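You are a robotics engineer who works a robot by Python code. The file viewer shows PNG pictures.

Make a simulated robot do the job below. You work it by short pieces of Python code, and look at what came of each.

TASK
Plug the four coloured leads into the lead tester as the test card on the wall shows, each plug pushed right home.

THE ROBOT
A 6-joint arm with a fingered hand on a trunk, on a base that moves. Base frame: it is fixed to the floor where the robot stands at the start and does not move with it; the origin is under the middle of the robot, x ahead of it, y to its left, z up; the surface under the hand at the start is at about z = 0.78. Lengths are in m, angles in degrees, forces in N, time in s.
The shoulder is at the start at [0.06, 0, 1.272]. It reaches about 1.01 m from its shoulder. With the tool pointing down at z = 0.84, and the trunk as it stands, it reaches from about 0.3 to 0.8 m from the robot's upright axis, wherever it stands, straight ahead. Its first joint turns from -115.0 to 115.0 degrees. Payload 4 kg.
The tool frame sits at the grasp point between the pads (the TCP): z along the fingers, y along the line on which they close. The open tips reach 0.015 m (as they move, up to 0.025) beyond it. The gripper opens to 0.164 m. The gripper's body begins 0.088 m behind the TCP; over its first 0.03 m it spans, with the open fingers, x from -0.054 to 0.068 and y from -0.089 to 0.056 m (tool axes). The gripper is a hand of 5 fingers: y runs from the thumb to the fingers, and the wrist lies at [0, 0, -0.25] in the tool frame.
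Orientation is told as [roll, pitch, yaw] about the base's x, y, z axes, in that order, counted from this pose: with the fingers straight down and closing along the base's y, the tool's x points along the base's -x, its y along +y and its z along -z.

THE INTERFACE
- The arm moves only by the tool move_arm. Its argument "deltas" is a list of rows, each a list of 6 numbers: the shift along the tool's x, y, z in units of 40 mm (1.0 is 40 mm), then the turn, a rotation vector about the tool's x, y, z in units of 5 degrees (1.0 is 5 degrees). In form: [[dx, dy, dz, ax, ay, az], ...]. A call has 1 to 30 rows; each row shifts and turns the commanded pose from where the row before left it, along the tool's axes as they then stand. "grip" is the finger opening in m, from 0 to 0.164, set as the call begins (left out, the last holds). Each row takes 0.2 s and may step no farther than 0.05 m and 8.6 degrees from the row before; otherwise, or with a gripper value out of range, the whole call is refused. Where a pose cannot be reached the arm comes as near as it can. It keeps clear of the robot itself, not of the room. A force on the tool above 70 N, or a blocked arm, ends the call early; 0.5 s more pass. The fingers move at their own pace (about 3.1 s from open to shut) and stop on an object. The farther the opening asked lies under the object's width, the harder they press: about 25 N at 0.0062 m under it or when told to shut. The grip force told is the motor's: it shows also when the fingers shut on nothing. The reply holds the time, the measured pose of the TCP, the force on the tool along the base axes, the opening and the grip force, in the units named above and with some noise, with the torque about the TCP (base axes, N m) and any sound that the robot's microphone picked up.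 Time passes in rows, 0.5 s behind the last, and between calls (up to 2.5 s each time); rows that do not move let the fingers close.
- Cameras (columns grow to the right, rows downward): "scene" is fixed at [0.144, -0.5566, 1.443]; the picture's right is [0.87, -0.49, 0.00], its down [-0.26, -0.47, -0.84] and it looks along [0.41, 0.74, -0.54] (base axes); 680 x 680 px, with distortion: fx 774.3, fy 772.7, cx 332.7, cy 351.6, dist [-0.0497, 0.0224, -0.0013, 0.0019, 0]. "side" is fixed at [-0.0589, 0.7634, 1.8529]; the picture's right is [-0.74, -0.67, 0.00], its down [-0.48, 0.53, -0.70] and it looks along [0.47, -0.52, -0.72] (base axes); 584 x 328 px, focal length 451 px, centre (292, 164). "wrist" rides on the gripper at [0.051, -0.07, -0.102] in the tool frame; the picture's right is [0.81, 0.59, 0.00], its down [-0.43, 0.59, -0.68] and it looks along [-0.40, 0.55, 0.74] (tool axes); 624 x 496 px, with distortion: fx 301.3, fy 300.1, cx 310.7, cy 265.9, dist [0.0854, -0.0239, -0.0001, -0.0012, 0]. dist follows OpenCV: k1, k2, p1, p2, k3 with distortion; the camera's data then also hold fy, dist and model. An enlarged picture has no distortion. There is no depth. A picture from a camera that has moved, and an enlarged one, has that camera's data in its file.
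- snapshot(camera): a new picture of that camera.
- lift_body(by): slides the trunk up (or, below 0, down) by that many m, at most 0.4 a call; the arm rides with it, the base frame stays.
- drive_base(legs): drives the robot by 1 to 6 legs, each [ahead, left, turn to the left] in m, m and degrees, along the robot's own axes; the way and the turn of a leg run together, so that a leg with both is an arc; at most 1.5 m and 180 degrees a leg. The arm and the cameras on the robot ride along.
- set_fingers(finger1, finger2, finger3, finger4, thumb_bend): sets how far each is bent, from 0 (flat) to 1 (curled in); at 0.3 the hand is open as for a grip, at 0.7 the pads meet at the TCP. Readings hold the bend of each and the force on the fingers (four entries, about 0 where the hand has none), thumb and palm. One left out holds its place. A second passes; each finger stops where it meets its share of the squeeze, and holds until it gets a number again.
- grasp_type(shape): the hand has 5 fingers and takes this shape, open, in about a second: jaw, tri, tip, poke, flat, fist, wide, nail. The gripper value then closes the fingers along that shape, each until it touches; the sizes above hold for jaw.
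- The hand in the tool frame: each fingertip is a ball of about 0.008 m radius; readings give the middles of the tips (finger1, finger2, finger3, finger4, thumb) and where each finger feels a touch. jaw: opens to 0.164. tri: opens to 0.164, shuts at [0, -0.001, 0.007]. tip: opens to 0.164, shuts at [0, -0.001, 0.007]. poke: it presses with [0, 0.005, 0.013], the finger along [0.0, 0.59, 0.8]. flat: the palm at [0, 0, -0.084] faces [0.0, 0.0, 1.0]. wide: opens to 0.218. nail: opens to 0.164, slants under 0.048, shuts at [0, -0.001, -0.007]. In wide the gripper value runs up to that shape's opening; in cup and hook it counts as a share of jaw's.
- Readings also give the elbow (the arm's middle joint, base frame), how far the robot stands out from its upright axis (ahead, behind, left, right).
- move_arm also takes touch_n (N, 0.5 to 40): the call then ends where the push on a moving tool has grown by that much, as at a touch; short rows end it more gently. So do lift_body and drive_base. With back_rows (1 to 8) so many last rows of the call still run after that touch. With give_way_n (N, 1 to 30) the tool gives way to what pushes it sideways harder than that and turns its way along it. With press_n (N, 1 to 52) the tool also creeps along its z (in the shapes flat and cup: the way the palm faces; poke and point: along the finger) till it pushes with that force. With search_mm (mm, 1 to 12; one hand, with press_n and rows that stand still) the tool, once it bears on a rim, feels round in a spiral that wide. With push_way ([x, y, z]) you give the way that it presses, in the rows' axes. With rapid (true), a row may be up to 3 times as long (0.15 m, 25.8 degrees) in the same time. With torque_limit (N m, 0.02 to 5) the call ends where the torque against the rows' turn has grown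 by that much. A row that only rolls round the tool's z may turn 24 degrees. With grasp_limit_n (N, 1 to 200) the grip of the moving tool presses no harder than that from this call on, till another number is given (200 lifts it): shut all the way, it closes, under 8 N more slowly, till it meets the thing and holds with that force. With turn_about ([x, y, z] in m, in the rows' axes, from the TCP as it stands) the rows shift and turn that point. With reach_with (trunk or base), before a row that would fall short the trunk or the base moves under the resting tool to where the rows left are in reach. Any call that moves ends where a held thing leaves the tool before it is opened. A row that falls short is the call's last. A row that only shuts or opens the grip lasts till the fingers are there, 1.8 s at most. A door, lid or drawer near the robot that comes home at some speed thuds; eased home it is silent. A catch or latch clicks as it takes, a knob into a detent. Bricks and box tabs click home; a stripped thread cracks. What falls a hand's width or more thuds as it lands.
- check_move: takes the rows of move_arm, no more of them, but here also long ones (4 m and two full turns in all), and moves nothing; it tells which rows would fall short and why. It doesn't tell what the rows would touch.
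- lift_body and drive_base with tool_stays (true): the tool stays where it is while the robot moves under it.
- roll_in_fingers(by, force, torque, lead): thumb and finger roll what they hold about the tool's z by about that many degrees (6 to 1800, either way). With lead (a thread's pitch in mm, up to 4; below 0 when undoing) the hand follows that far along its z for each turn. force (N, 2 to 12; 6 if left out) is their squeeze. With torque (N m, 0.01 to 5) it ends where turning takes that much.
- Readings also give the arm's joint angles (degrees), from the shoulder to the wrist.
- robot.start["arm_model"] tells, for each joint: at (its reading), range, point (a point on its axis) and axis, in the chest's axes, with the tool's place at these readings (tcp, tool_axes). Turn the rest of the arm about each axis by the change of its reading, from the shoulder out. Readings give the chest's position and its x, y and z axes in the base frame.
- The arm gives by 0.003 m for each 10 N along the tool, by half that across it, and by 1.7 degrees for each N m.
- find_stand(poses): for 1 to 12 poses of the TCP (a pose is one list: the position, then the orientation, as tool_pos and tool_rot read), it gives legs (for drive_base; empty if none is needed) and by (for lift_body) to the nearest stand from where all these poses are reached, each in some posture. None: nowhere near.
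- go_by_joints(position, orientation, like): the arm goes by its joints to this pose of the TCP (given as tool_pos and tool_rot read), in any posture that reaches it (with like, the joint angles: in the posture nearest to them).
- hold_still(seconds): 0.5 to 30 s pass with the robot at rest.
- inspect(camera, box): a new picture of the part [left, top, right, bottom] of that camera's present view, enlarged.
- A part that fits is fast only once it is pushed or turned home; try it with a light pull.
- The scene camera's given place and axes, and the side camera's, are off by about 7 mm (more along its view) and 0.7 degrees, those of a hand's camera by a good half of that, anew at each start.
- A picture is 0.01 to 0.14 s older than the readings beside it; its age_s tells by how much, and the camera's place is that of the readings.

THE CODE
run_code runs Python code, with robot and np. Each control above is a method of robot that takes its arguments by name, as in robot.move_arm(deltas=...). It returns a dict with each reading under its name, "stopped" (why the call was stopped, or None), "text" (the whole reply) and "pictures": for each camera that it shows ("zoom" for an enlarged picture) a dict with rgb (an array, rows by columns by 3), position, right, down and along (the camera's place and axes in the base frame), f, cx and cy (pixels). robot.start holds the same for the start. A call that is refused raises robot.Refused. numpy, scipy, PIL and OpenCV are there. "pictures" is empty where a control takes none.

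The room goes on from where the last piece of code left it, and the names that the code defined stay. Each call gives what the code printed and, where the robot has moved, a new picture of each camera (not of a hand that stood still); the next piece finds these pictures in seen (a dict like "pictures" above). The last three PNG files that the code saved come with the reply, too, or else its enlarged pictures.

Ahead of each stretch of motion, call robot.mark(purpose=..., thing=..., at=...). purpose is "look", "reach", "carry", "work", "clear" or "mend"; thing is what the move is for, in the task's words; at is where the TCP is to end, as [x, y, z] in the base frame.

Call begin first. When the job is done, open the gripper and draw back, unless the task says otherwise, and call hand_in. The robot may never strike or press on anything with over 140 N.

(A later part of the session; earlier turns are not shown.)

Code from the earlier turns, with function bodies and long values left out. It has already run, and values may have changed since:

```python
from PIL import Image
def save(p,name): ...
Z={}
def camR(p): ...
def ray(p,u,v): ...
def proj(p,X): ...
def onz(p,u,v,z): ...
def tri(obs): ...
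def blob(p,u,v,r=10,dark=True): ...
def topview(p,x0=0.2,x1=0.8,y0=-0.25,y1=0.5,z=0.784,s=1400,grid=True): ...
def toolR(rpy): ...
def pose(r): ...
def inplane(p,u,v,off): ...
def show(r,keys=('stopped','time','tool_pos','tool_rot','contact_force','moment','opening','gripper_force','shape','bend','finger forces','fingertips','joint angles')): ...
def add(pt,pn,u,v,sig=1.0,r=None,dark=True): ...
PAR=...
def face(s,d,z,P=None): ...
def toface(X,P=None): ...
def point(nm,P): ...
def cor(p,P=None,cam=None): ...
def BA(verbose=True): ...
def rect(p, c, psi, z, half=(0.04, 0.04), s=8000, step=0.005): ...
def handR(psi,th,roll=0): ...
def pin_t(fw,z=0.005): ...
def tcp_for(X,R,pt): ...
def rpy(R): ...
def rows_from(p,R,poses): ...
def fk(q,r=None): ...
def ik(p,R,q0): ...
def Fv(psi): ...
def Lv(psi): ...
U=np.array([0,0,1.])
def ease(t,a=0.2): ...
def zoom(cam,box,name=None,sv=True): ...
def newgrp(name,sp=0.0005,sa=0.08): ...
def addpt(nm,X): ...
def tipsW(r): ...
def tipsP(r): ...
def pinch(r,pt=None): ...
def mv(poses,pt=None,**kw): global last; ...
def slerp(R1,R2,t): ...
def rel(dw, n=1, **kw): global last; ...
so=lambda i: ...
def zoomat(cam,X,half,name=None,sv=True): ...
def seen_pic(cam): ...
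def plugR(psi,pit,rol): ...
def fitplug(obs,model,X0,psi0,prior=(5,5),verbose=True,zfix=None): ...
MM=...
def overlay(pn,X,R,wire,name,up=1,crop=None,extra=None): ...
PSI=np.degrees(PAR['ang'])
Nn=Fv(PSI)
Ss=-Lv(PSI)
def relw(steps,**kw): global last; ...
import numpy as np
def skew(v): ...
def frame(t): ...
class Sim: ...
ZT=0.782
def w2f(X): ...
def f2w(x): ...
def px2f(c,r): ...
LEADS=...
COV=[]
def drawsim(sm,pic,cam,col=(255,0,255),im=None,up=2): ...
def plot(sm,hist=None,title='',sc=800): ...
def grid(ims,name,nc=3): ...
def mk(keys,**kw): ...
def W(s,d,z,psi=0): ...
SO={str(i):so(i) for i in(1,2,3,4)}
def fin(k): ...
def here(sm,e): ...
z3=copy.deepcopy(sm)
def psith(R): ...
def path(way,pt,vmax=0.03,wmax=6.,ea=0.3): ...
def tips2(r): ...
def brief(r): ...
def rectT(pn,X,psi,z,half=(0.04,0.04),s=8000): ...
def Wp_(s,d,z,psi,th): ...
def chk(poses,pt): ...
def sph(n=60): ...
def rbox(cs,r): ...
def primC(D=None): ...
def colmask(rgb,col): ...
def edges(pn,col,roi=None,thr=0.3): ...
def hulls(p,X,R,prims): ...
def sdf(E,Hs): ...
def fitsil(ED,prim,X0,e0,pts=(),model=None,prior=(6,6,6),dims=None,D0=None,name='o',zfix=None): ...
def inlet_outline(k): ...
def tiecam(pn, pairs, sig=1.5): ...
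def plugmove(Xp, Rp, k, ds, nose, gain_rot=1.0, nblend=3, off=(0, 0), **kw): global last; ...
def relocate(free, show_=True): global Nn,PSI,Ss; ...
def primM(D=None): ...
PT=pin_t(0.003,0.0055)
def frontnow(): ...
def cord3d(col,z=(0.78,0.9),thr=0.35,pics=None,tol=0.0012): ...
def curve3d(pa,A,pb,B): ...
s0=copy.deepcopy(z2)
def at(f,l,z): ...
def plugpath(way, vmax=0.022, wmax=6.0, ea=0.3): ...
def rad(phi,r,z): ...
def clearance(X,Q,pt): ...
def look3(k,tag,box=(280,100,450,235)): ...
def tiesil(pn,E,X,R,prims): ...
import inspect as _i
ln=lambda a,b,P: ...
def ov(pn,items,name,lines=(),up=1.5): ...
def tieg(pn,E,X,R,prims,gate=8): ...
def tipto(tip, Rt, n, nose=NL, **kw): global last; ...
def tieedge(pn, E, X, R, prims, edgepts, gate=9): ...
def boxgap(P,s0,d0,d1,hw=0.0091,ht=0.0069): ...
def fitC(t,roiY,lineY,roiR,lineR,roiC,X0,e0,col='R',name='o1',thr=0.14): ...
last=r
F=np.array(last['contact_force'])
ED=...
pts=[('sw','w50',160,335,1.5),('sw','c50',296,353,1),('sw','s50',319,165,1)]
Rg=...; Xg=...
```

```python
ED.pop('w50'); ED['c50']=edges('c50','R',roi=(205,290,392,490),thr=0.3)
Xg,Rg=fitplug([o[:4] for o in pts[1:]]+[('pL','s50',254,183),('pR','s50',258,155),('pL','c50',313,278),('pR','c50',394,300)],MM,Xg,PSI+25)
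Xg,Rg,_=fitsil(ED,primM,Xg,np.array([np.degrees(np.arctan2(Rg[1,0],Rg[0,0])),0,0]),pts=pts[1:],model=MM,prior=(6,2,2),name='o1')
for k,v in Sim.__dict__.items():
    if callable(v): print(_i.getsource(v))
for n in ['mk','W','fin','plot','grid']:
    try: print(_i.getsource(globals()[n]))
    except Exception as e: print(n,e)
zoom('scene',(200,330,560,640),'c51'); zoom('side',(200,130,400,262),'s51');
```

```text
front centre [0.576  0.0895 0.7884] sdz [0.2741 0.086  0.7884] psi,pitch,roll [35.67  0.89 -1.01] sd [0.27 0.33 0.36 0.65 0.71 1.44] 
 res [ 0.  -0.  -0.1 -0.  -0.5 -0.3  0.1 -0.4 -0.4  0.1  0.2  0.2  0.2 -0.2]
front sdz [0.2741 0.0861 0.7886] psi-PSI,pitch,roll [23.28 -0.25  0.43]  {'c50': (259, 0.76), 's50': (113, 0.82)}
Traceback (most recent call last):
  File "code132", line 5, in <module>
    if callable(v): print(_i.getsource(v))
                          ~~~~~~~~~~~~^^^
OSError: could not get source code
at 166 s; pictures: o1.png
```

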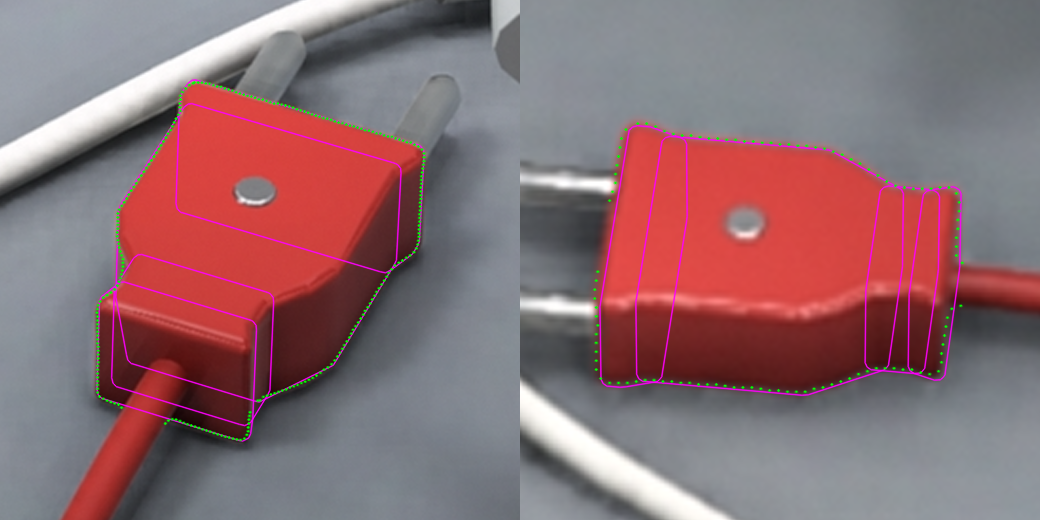

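```python
print([k for k in Sim.__dict__])
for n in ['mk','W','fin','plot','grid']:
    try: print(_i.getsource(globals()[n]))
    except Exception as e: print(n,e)
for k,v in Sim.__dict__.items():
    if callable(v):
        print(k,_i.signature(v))
print(type(z3),getattr(z3,'__dict__',{}).keys())
zoom('scene',(200,330,560,640),'c51'); zoom('side',(200,130,400,262),'s51');
```

```text
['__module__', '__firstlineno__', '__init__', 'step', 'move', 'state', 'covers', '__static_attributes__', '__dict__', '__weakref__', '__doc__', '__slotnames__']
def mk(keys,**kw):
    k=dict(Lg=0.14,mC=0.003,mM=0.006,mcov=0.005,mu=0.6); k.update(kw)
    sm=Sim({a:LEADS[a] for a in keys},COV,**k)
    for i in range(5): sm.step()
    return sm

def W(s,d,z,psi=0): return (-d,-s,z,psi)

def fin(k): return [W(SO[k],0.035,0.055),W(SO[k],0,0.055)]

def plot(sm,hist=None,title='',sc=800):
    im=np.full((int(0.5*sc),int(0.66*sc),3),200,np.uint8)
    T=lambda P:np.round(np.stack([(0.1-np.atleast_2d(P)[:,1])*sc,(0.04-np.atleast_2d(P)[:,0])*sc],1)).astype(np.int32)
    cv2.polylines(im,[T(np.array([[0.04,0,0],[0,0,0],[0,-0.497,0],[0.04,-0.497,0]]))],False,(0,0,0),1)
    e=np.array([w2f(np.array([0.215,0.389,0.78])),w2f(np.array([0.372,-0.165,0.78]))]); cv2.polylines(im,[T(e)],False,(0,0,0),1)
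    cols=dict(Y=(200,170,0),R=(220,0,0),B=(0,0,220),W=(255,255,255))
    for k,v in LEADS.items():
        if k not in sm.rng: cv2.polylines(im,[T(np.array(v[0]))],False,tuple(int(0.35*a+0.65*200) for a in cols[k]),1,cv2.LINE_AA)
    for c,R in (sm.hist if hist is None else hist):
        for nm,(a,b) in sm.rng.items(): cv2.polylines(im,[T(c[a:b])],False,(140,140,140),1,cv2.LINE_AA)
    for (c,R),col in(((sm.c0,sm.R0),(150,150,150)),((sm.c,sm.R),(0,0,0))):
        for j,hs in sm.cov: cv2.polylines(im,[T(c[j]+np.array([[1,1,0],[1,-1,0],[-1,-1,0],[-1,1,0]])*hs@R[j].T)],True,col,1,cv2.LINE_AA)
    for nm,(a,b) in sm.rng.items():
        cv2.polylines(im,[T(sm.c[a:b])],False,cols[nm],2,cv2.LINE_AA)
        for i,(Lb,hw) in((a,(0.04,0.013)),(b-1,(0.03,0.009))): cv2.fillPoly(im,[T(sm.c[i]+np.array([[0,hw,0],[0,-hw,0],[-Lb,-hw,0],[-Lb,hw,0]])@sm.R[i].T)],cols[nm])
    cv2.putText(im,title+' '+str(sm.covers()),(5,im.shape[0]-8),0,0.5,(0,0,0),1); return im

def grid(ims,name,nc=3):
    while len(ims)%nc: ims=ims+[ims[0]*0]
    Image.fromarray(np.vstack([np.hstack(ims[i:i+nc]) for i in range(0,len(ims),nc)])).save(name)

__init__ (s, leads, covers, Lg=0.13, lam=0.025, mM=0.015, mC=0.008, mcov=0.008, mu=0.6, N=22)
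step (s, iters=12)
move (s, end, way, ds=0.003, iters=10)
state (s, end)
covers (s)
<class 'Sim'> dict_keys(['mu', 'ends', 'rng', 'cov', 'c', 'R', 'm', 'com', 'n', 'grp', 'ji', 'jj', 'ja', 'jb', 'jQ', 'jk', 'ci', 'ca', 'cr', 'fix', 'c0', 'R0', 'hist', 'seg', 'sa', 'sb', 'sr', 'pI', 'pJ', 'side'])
at 166 s; pictures: c51.png, s51.png
```

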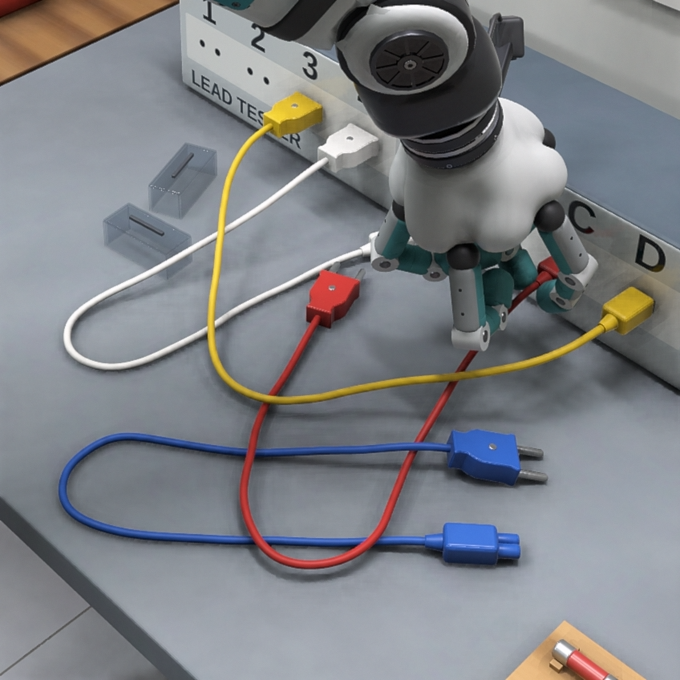

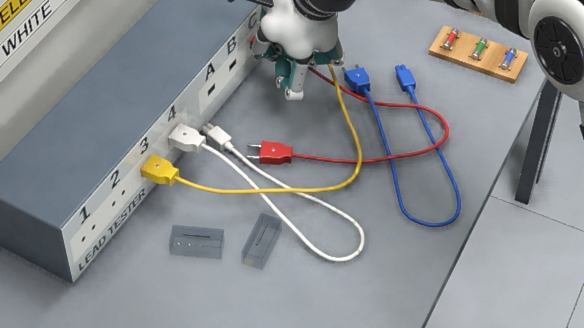

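```python
print({k:(np.array(v[0]).shape,v[1:]) for k,v in LEADS.items()}); print(np.round(LEADS['R'][0],3)[[0,1,2,-3,-2,-1]]); print(COV)
for nm in ('s0','z2','z3'):
    o=globals()[nm]; print(nm,o.rng,o.ends,o.fix if not hasattr(o.fix,'shape') else np.nonzero(o.fix)[0])
grid([plot(globals()[nm],title=nm) for nm in ('s0','z2','z3')],'o1.png')
```

```text
{'Y': ((18, 2), (np.float64(23.993249929836722), np.float64(23.993249929836722))), 'R': ((17, 2), (np.float64(1.993249929836722), np.float64(1.993249929836722))), 'B': ((16, 2), (np.float64(-46.00675007016328), np.float64(-45.00675007016328))), 'W': ((17, 2), (np.float64(4.493249929836722), np.float64(0.9932499298367219)))}
[[-0.121 -0.328]
 [-0.15  -0.331]
 [-0.183 -0.331]
 [-0.181 -0.379]
 [-0.146 -0.374]
 [-0.116 -0.371]]
[(np.float64(-0.09252253606916735), np.float64(-0.12025591397254204), np.float64(24.583116125627992), (np.float64(0.029853898520473737), np.float64(0.013301154508112771), 0.0115)), (np.float64(-0.15525041244971935), np.float64(-0.1614682562187409), np.float64(97.69288956805856), (np.float64(0.030743802064396697), np.float64(0.012990289696248786), 0.0115))]
s0 {'Y': (0, 24), 'R': (24, 48), 'B': (48, 72), 'W': (72, 96)} {'YM': 0, 'YC': 23, 'RM': 24, 'RC': 47, 'BM': 48, 'BC': 71, 'WM': 72, 'WC': 95} {72: (array([ 0.   , -0.211,  0.055]), array([[1., 0., 0.],
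       [0., 1., 0.],
       [0., 0., 1.]])), 23: (array([ 0.    , -0.4534,  0.055 ]), array([[1., 0., 0.],
       [0., 1., 0.],
       [0., 0., 1.]])), 0: (array([ 0.    , -0.1532,  0.055 ]), array([[1., 0., 0.],
       [0., 1., 0.],
       [0., 0., 1.]]))}
z2 {'Y': (0, 24), 'R': (24, 48), 'B': (48, 72), 'W': (72, 96)} {'YM': 0, 'YC': 23, 'RM': 24, 'RC': 47, 'BM': 48, 'BC': 71, 'WM': 72, 'WC': 95} {72: (array([ 0.   , -0.211,  0.055]), array([[1., 0., 0.],
       [0., 1., 0.],
       [0., 0., 1.]])), 23: (array([ 0.    , -0.4534,  0.055 ]), array([[1., 0., 0.],
       [0., 1., 0.],
       [0., 0., 1.]])), 0: (array([ 0.    , -0.1532,  0.055 ]), array([[1., 0., 0.],
       [0., 1., 0.],
       [0., 0., 1.]]))}
z3 {'Y': (0, 24), 'R': (24, 48), 'B': (48, 72), 'W': (72, 96)} {'YM': 0, 'YC': 23, 'RM': 24, 'RC': 47, 'BM': 48, 'BC': 71, 'WM': 72, 'WC': 95} {72: (array([ 0.   , -0.211,  0.055]), array([[1., 0., 0.],
       [0., 1., 0.],
       [0., 0., 1.]])), 23: (array([ 0.    , -0.4534,  0.055 ]), array([[1., 0., 0.],
       [0., 1., 0.],
       [0., 0., 1.]])), 0: (array([ 0.    , -0.1532,  0.055 ]), array([[1., 0., 0.],
       [0., 1., 0.],
       [0., 0., 1.]])), 47: (array([ 0.    , -0.4013,  0.055 ]), array([[1., 0., 0.],
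       [0., 1., 0.],
       [0., 0., 1.]])), 24: (array([ 0.    , -0.0373,  0.055 ]), array([[1., 0., 0.],
       [0., 1., 0.],
       [0., 0., 1.]]))}
at 166 s; pictures: o1.png
```

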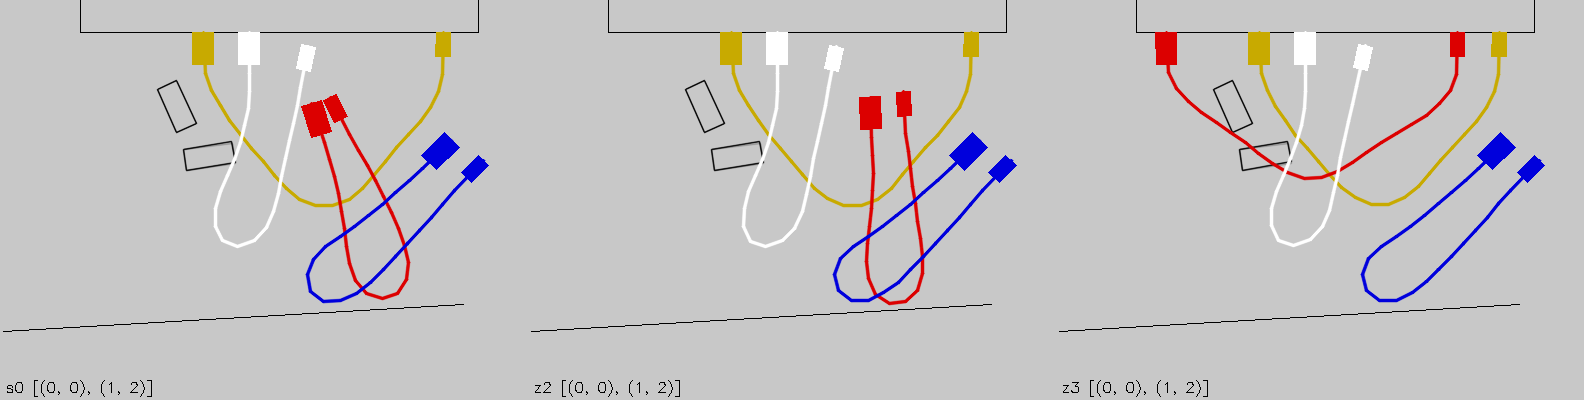

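```python
import copy,time
t0=time.time()
a=copy.deepcopy(s0); a.move('RC',[W(0.33,0.08,0.05,10),W(0.39,0.05,0.055)]+fin('C')); a.move('RM',[W(0.274,0.086,0.007,23)]); a.hist=[]
ims=[plot(a,title='now')]
for way in ([W(0.27,0.085,0.05,20),W(0.2,0.07,0.13,12),W(0.06,0.05,0.11,0)],[W(0.27,0.085,0.05,20),W(0.2,0.07,0.10,12),W(0.07,0.05,0.09,0)]):
    b=copy.deepcopy(a); b.move('RM',way+fin('1')); ims.append(plot(b,title=str(way[1][2]))); print(time.time()-t0, np.round(b.c[24:48,2],3))
grid(ims,'o1.png'); zR=b
```

```text
55.72204232215881 [0.055 0.054 0.052 0.048 0.044 0.041 0.038 0.034 0.031 0.028 0.025 0.023 0.023 0.025 0.028 0.031 0.034 0.037 0.04  0.044 0.048 0.051 0.054 0.055]
88.77594351768494 [0.055 0.054 0.052 0.048 0.044 0.041 0.038 0.034 0.031 0.028 0.025 0.023 0.023 0.025 0.028 0.031 0.034 0.037 0.04  0.044 0.048 0.051 0.054 0.055]
at 166 s; pictures: o1.png
```

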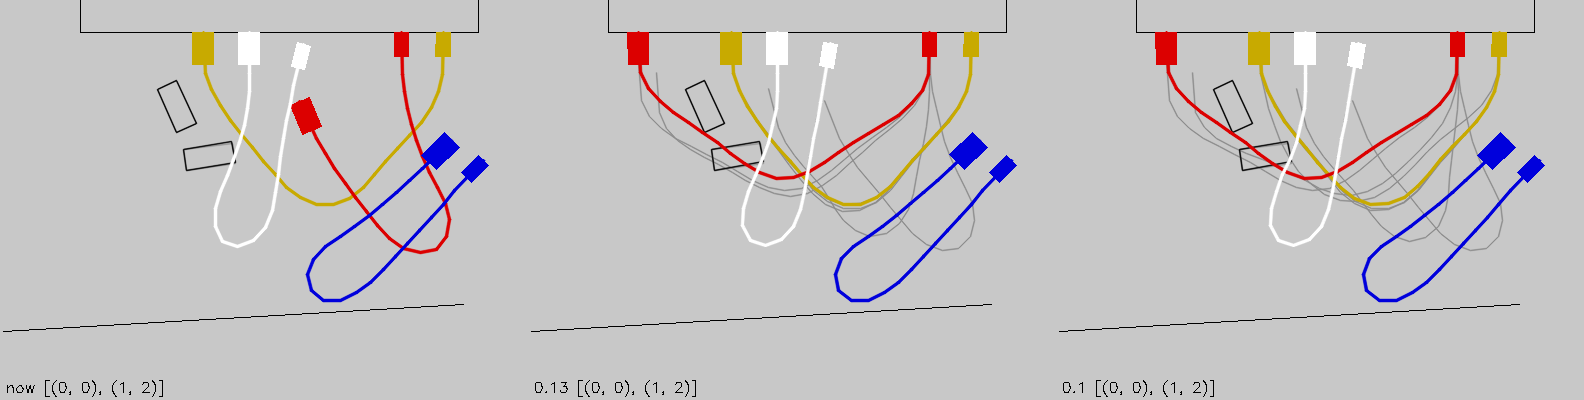

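```python
from scipy.interpolate import splprep,splev
def trace(pa,A,pb,B,n=25):
    # 3D cord from hand-picked centre lines in two pictures (same direction)
    ca,cb=cor(Z[pa]),cor(Z[pb]); f=lambda P,m:np.array(splev(np.linspace(0,1,m),splprep(np.array(P,float).T,s=0,k=min(3,len(P)-1))[0])).T
    A=f(A,n); B=f(B,400); zs=np.linspace(ZT,ZT+0.075,151); out=[]
    for u,v in A:
        X=np.array([onz(ca,u,v,z) for z in zs]); q=proj(cb,X); d=np.linalg.norm(q[:,None]-B[None],axis=2).min(1); i=np.argmin(d); out.append(np.r_[toface(X[i])-[0,0,ZT],d[i]])
    return np.array(out)
Yc=trace('c51',[(603,328),(560,352),(500,368),(440,379),(380,385),(320,397),(270,400),(235,388),(215,360),(212,310),(219,240),(228,180),(245,145),(268,127)],'s51',[(328,62),(336,88),(346,113),(357,140),(360,160),(355,177),(340,186),(300,191),(250,191),(210,190),(180,179)])
print(Yc.round(3))
psi=np.degrees(np.arctan2(Rg[1,0],Rg[0,0])); G=Xg-0.0335*Fv(psi)+0.002*Lv(psi); G[2]=0.7912; print(psi,toface(G))
clearance(G,handR(psi,18),PT)
```

```text
[[ 0.457  0.047  0.062 44.875]
 [ 0.45   0.06   0.053 32.436]
 [ 0.443  0.073  0.048 20.728]
 [ 0.434  0.087  0.044  9.473]
 [ 0.425  0.101  0.042  0.178]
 [ 0.413  0.112  0.036  0.25 ]
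 [ 0.402  0.124  0.032  0.129]
 [ 0.39   0.135  0.029  0.181]
 [ 0.379  0.147  0.026  0.343]
 [ 0.368  0.16   0.023  0.182]
 [ 0.357  0.172  0.019  0.244]
 [ 0.346  0.185  0.014  0.182]
 [ 0.332  0.195  0.01   0.319]
 [ 0.316  0.203  0.006  0.339]
 [ 0.297  0.207  0.007  0.086]
 [ 0.277  0.202  0.01   0.079]
 [ 0.259  0.19   0.014  0.127]
 [ 0.243  0.174  0.018  0.106]
 [ 0.228  0.159  0.024  0.355]
 [ 0.213  0.144  0.03   0.214]
 [ 0.198  0.128  0.037  0.125]
 [ 0.181  0.11   0.042  0.223]
 [ 0.166  0.089  0.047  0.111]
 [ 0.156  0.066  0.052  0.175]
 [ 0.155  0.044  0.057  2.448]]
35.81758474700711 [0.2855 0.1177 0.7912]
   f1pip      s 0.280 d 0.105 z 0.065  gap to tester 0.093
   f1base     s 0.282 d 0.109 z 0.115  gap to tester 0.096
   thpip      s 0.248 d 0.140 z 0.062  gap to tester 0.128
   thpip_open s 0.238 d 0.141 z 0.064  gap to tester 0.129
   thbase     s 0.254 d 0.153 z 0.105  gap to tester 0.140
   f2pip      s 0.335 d 0.099 z 0.064  gap to tester 0.087
   cam        s 0.223 d 0.110 z 0.139  gap to tester 0.097
   f3dip      s 0.328 d 0.150 z 0.027  gap to tester 0.141
   f3pip      s 0.352 d 0.169 z 0.043  gap to tester 0.157
   f4dip      s 0.280 d 0.171 z 0.027  gap to tester 0.162
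   f4pip      s 0.277 d 0.201 z 0.043  gap to tester 0.189
at 166 s; pictures: none, as the robot has not moved
```

```python
robot.mark(purpose='clear',thing="red lead's connector in inlet C",at=[float(v) for v in tcp_for(face(0.385,0.055,0.87),handR(8,24),PT)])
r=robot.set_fingers(finger2=0.60,thumb_bend=0.62); last=r; brief(r); print([toface(t) for t in tipsW(last)[[4,1]]])
psiR=psi; Gr=G.copy()
way=[(face(0.3915,0.040,0.842),2.5,25,0.5),(face(0.388,0.052,0.868),7,23,0),(face(0.33,0.100,0.862),26,19,0),(Gr+U*0.022,psiR,18,0)]
poses=path(way,PT,vmax=0.02,wmax=6); print(len(poses)); 
ok=chk(poses,PT)
ft=np.array(last['fingertips'])
for X,Q in poses[:7]:
    p=tcp_for(X,Q,PT); th_,f2_=p+Q@ft[4],p+Q@ft[1]
    print(toface(th_).round(3),toface(f2_).round(3),'gaps red %.4f %.4f yellow %.4f'%(boxgap(th_,SO['C'],0,0.03),boxgap(f2_,SO['C'],0,0.03),boxgap(f2_,SO['D'],0,0.03)))
```

```text
stopped None | sdz [0.3861 0.0355 0.8342] | psi,th,roll [ 1.02 25.85  0.86] | F [-1.4, -1.4, -0.7] [0.37, -0.58, -0.47] M [-0.02, 0.01, -0.06] ff [0.0, 1.9, 0.0, 0.1, 0.0, 0.0] bend [1.0, 0.6, 0.75, 0.75, 0.63] t 167.1
    ['touch: [-, [0.0182, 0.0183, 0.0086], -, -, -]']
    thumb,f2 [ 0.0072 -0.021   0.0042  0.0081  0.0273  0.0068] z [0.8375 0.8348]
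[array([0.3663, 0.0282, 0.8375]), array([0.414 , 0.036 , 0.8348])]
14
every row is in reach | joints min [14. 22. -0. 88. 14. 35. 44.] max [ 18.  31.   0. 104.  20.  47.  79.]
[0.368 0.029 0.839] [0.415 0.037 0.836] gaps red 0.0165 0.0004 yellow 0.0217
[0.371 0.032 0.844] [0.419 0.039 0.841] gaps red 0.0131 0.0047 yellow 0.0188
[0.37  0.037 0.854] [0.418 0.042 0.852] gaps red 0.0171 0.0088 yellow 0.0217
[0.368 0.043 0.869] [0.417 0.047 0.867] gaps red 0.0290 0.0213 yellow 0.0318
[0.359 0.06  0.87 ] [0.407 0.059 0.868] gaps red 0.0440 0.0299 yellow 0.0451
[0.344 0.074 0.869] [0.392 0.069 0.867] gaps red 0.0619 0.0377 yellow 0.0612
[0.329 0.087 0.868] [0.376 0.079 0.865] gaps red 0.0806 0.0475 yellow 0.0784
at 167 s; pictures: scene, wrist, side
```

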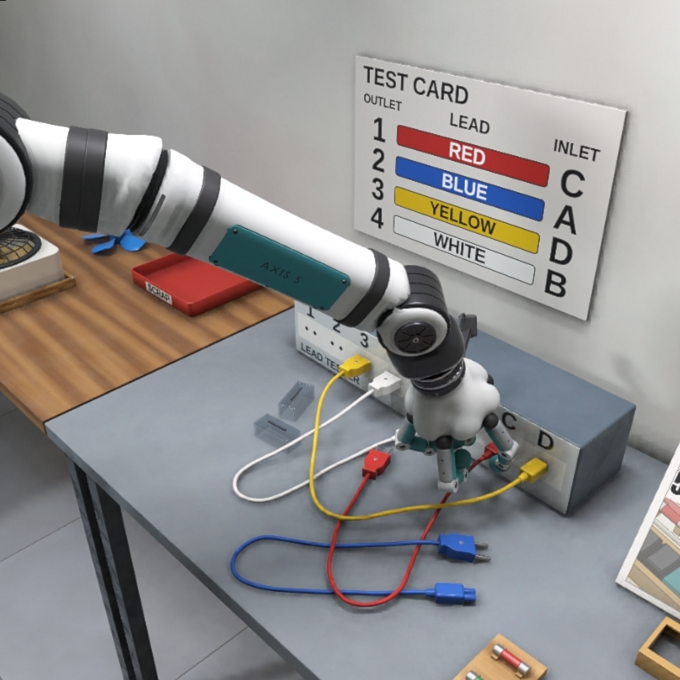

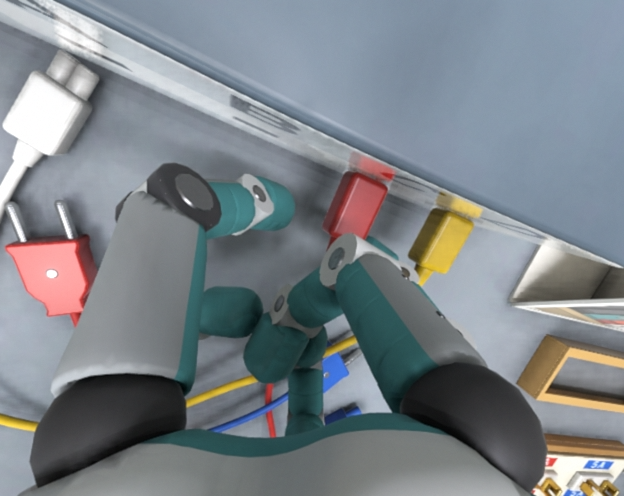

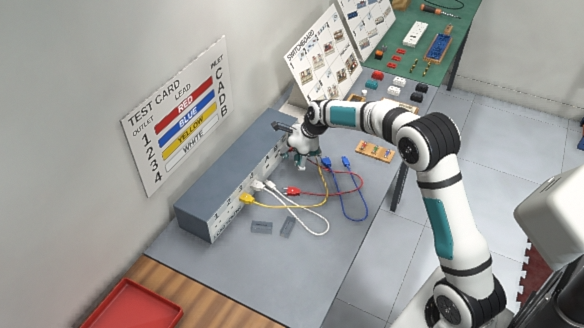

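```python
robot.mark(purpose='reach',thing="red lead's mains plug",at=[float(v) for v in tcp_for(Gr,handR(psiR,18),PT)])
mv(poses); brief(last)
zoom('wrist',(200,90,440,281),'w52'); zoomat('scene',Gr,56,'c52'); 
Image.fromarray(rectT('w52',Gr,psiR,ZT+0.0146,half=(0.05,0.04),s=7000)).save('o1.png')
```

```text
stopped None | pinch [0.5467 0.0712 0.8119] want [0.5476 0.0715 0.8132] | psi,th,roll [36.16 18.19 -0.4 ] | F [-0.5, 0.5, -0.2] None ff [0.1, 0.0, 0.0, 0.0, 0.1, 0.0] t 170.2
    ["joints allow a turn about the tool's z of: [130.0, -210.0]"]
stopped None | sdz [0.2856 0.1186 0.8119] | psi,th,roll [36.16 18.19 -0.4 ] | F [-0.5, 0.5, -0.2] None M [-0.02, 0.04, -0.01] ff [0.1, 0.0, 0.0, 0.0, 0.1, 0.0] bend [1.0, 0.6, 0.75, 0.75, 0.63] t 170.2
    thumb,f2 [ 0.0072 -0.021   0.0042  0.0084  0.0271  0.0071] z [0.8143 0.8123]
at 170 s; pictures: scene, wrist, side, w52.png, c52.png, o1.png
```

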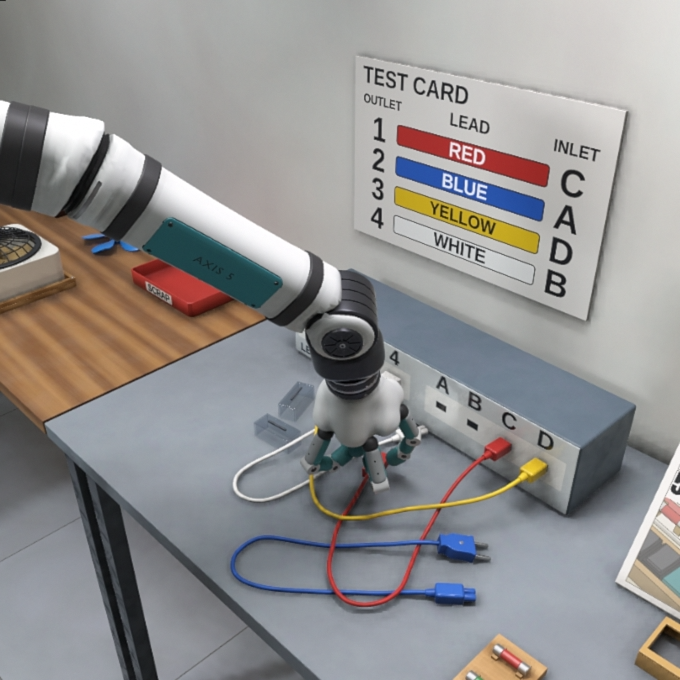

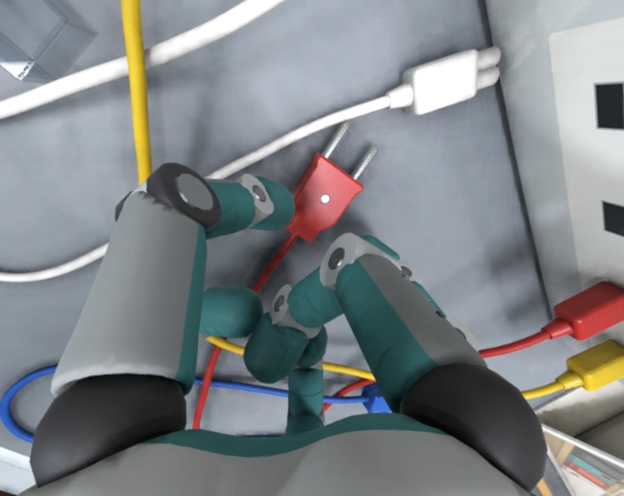

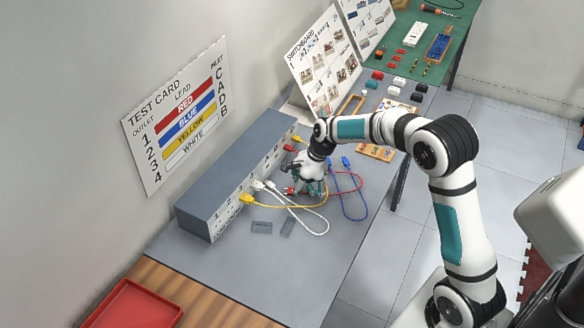

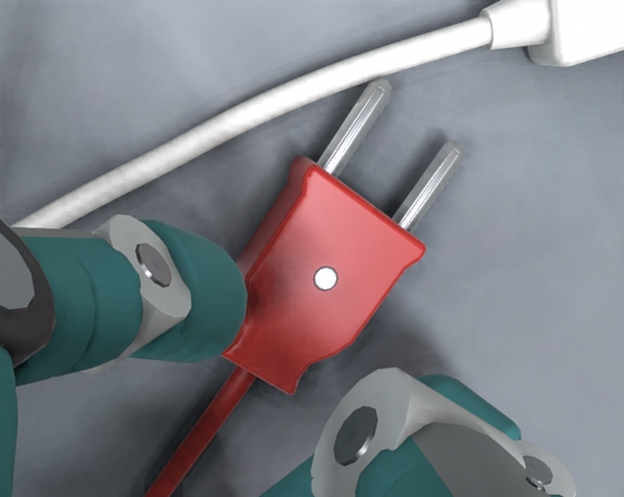

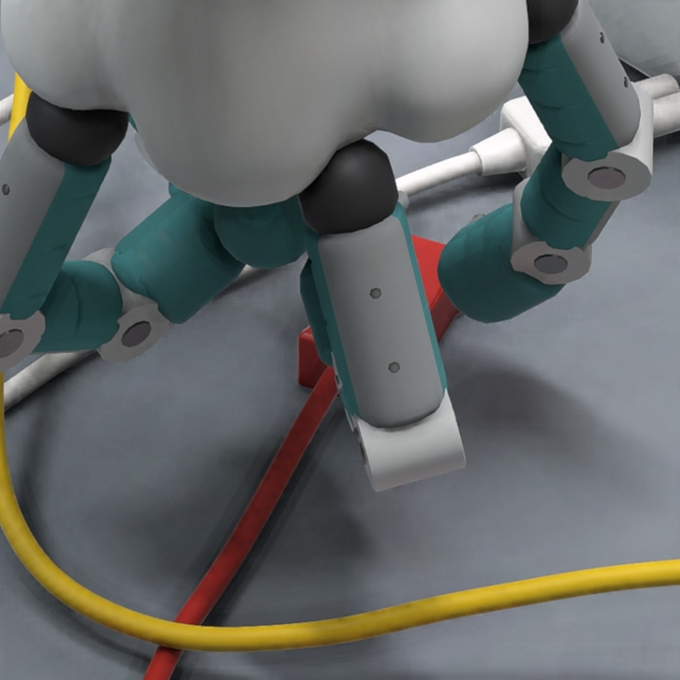

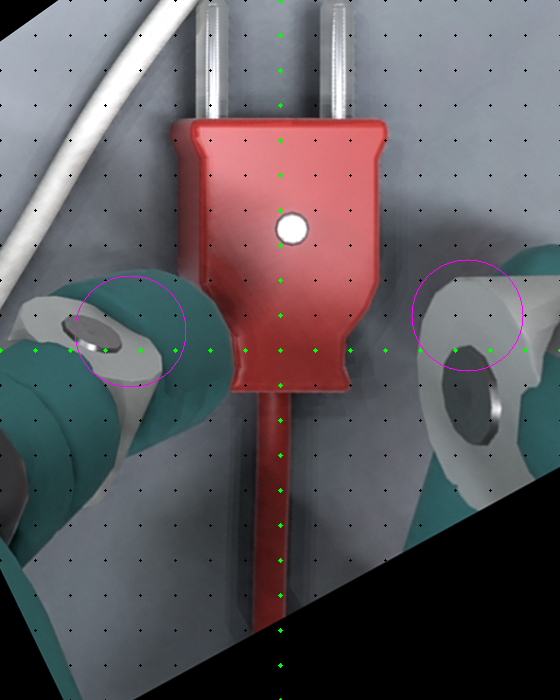

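```python
def descend_pinch(G,psi,th,lo=0.7900,hi=0.7945,n=4):
    global last
    X0=pinch(last); R0=pose(last)[1]; Q=handR(psi,th)
    mv([(X0+(G-X0)*t,slerp(R0,Q,t)) for t in ease(np.arange(1,n+1)/n,0.4)],touch_n=4); T=tipsW(last)[[4,1]]
    print('tips z',T[:,2],'rel',[((t-G)@Fv(psi)).round(4) for t in T],[((t-G)@Lv(psi)).round(4) for t in T],'ff',last['finger forces'])
    if T[:,2].min()>lo and T[:,2].max()<hi and max(last['finger forces'])<1.5:
        r=robot.set_fingers(finger2=0.8,thumb_bend=0.8); last=r; brief(r); return True
    return False
print(descend_pinch(Gr,psiR,18))
zoom('wrist',(200,90,440,281),'w53'); zoomat('scene',Gr,56,'c53'); 
Image.fromarray(rectT('w53',Gr,psiR,ZT+0.0146,half=(0.05,0.04),s=7000)).save('o1.png')
```

```text
stopped None | pinch [0.5484 0.0716 0.7924] want [0.5476 0.0715 0.7912] | psi,th,roll [35.54 17.81  0.34] | F [-0.8, -0.4, 0.3] None ff [0.0, 0.0, 0.1, 0.0, 0.1, 0.1] t 171.7
    ["joints allow a turn about the tool's z of: [130.0, -210.0]"]
tips z [0.795  0.7924] rel [np.float64(0.0045), np.float64(0.0062)] [np.float64(0.0206), np.float64(-0.0275)] ff [0.0, 0.0, 0.1, 0.0, 0.1, 0.1]
False
at 172 s; pictures: scene, wrist, side, w53.png, c53.png, o1.png
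```

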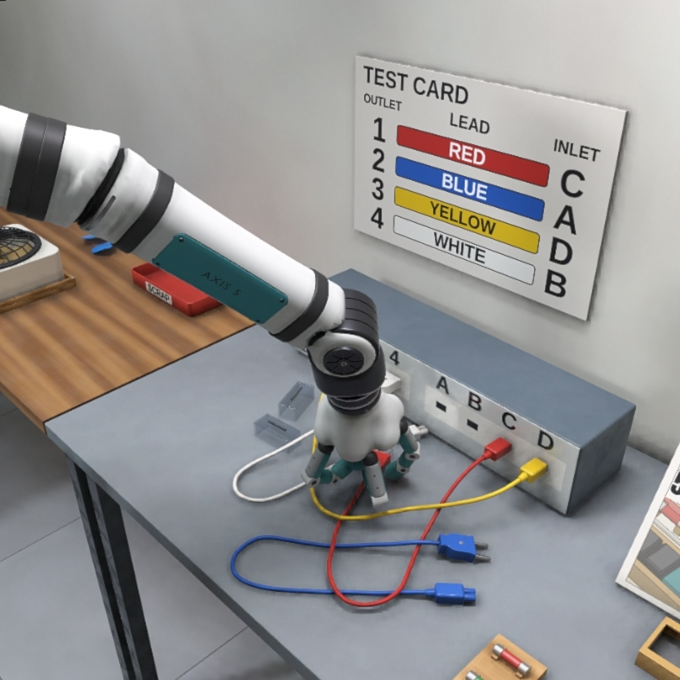

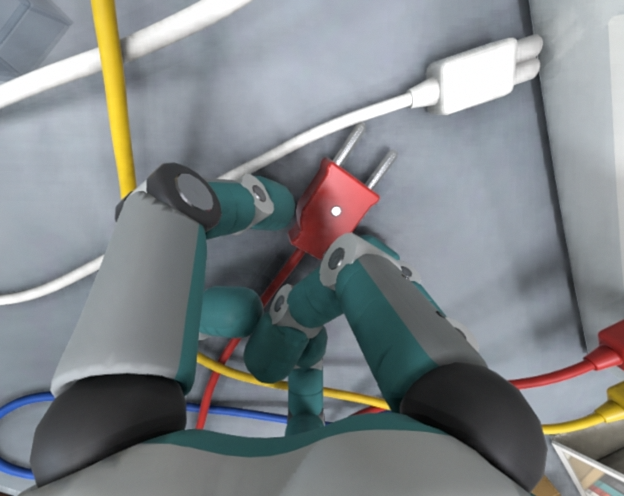

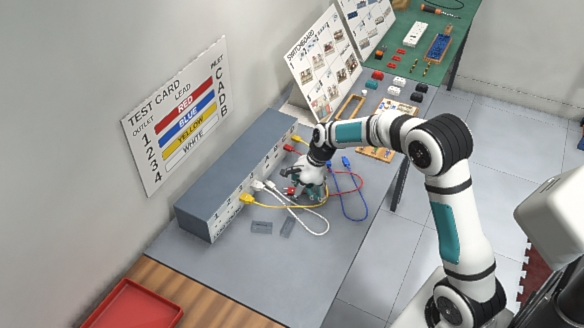

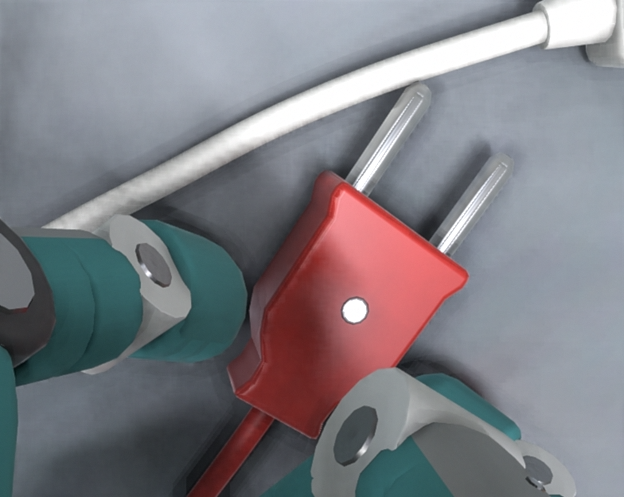

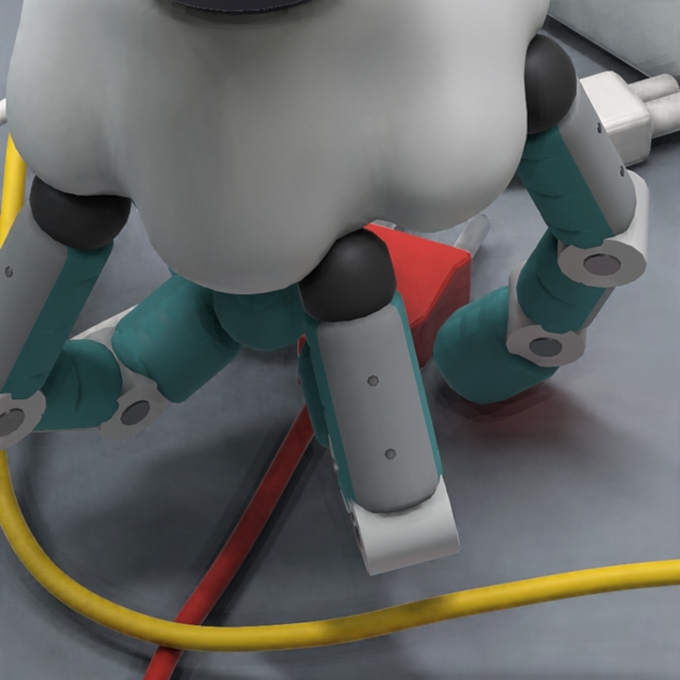

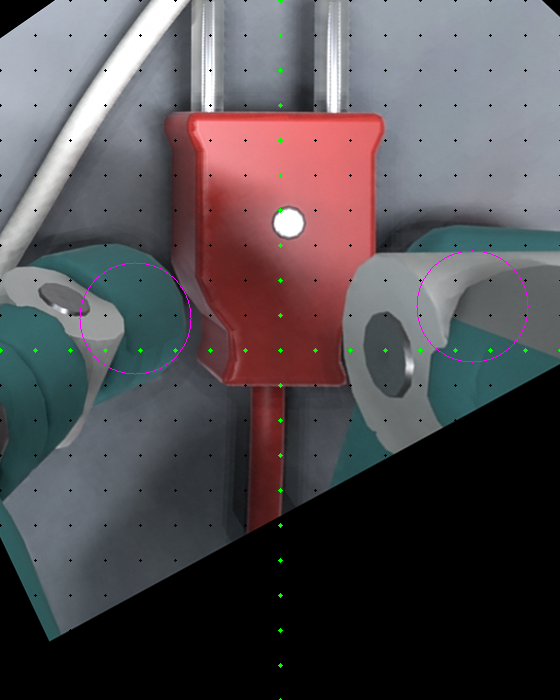

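```python
relw([-0.0016*U],touch_n=4); T=tipsW(last)[[4,1]]
if T[:,2].min()>0.7895 and T[:,2].max()<0.7943:
    r=robot.set_fingers(finger2=0.8,thumb_bend=0.8); last=r; brief(r)
zoom('wrist',(200,90,440,281),'w54'); zoomat('scene',Gr,56,'c54'); 
Image.fromarray(rectT('w54',Gr,psiR,ZT+0.0146,half=(0.05,0.04),s=7000)).save('o1.png')
```

```text
stopped None | sdz [0.2856 0.1171 0.7921] | psi,th,roll [35.44 17.81  0.34] | F [1.1, -0.5, -1.0] None M [-0.01, 0.0, -0.01] ff [0.0, 0.0, 0.0, 0.0, 0.1, 0.0] bend [1.0, 0.6, 0.75, 0.75, 0.63] t 172.3
    thumb,f2 [ 0.0072 -0.021   0.0042  0.0084  0.0271  0.0071] z [0.7947 0.7921]
at 172 s; pictures: scene, wrist, side, w54.png, c54.png, o1.png
```

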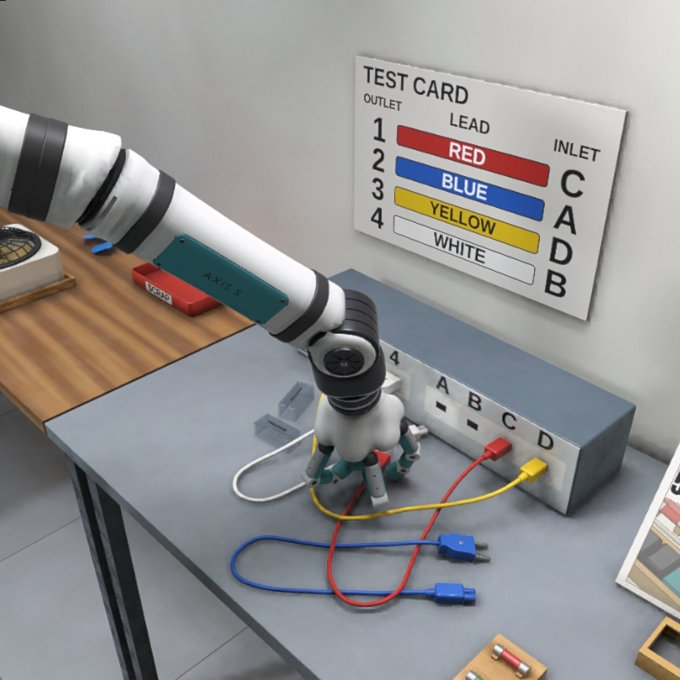

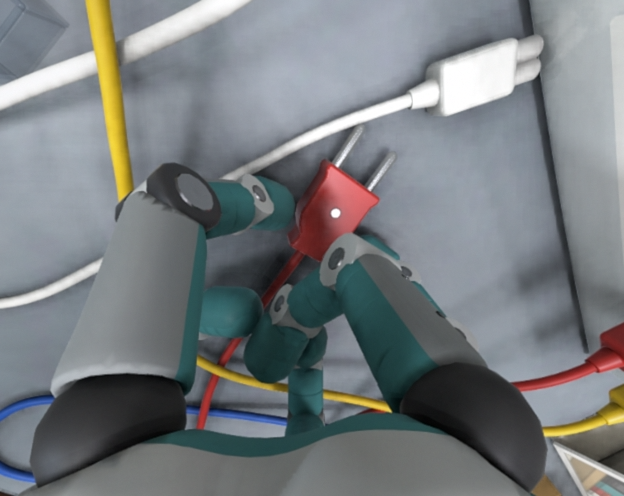

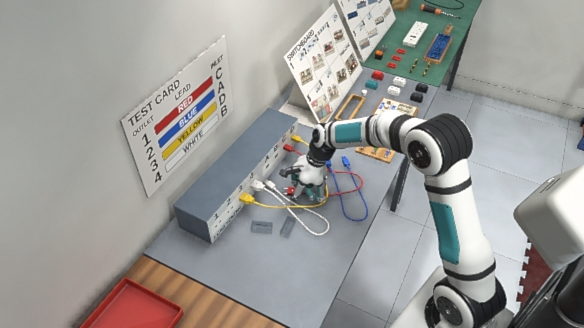

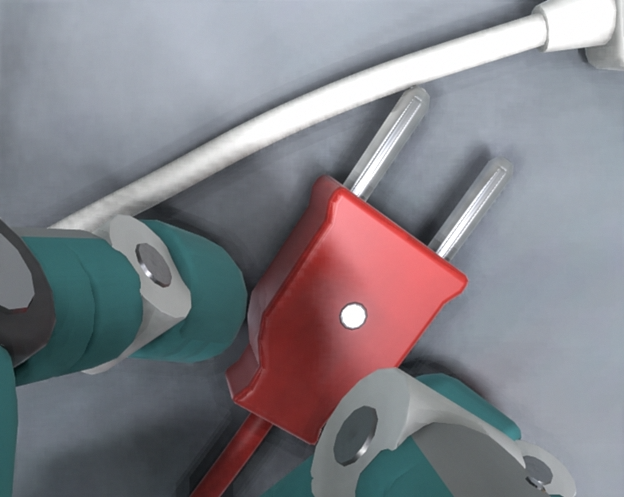

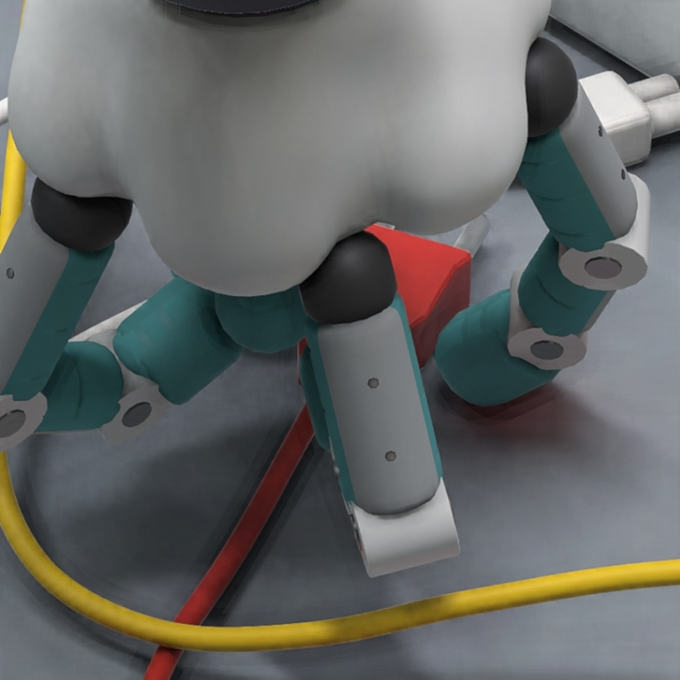

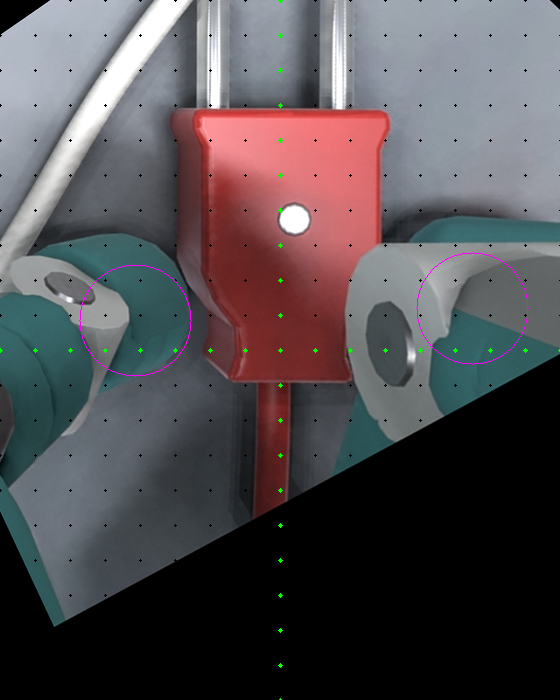

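```python
relw([-0.0015*U],touch_n=4); T=tipsW(last)[[4,1]]
if T[:,2].min()>0.7885 and T[:,2].max()<0.7943:
    r=robot.set_fingers(finger2=0.8,thumb_bend=0.8); last=r; brief(r)
zoom('wrist',(200,90,440,281),'w54'); zoomat('scene',Gr,56,'c54'); 
Image.fromarray(rectT('w54',Gr,psiR,ZT+0.0146,half=(0.05,0.04),s=7000)).save('o1.png')
```

```text
stopped None | sdz [0.2858 0.1174 0.7901] | psi,th,roll [35.44 17.81  0.34] | F [0.6, -0.4, 0.4] None M [0.01, -0.02, -0.01] ff [0.1, 0.0, 0.0, 0.0, 0.0, 0.0] bend [1.0, 0.6, 0.75, 0.75, 0.63] t 172.8
    thumb,f2 [ 0.0072 -0.021   0.0042  0.0084  0.0271  0.0071] z [0.7927 0.7901]
stopped None | sdz [0.2854 0.118  0.7921] | psi,th,roll [35.58 17.84  0.12] | F [-1.2, 1.0, 3.9] [-0.35, 0.28, 1.39] M [-0.01, 0.01, -0.04] ff [0.0, 17.3, 0.0, 0.1, 17.4, 0.0] bend [1.0, 0.6, 0.75, 0.75, 0.73] t 174.0
    ['touch: [-, [0.0118, 0.0198, 0.0081], -, -, [0.0034, 0.0033, 0.0054]]']
    thumb,f2 [ 0.0003 -0.0001  0.0003  0.0054  0.0272  0.0074] z [0.7962 0.7909]
at 174 s; pictures: scene, wrist, side, w54.png, c54.png, o1.png
```

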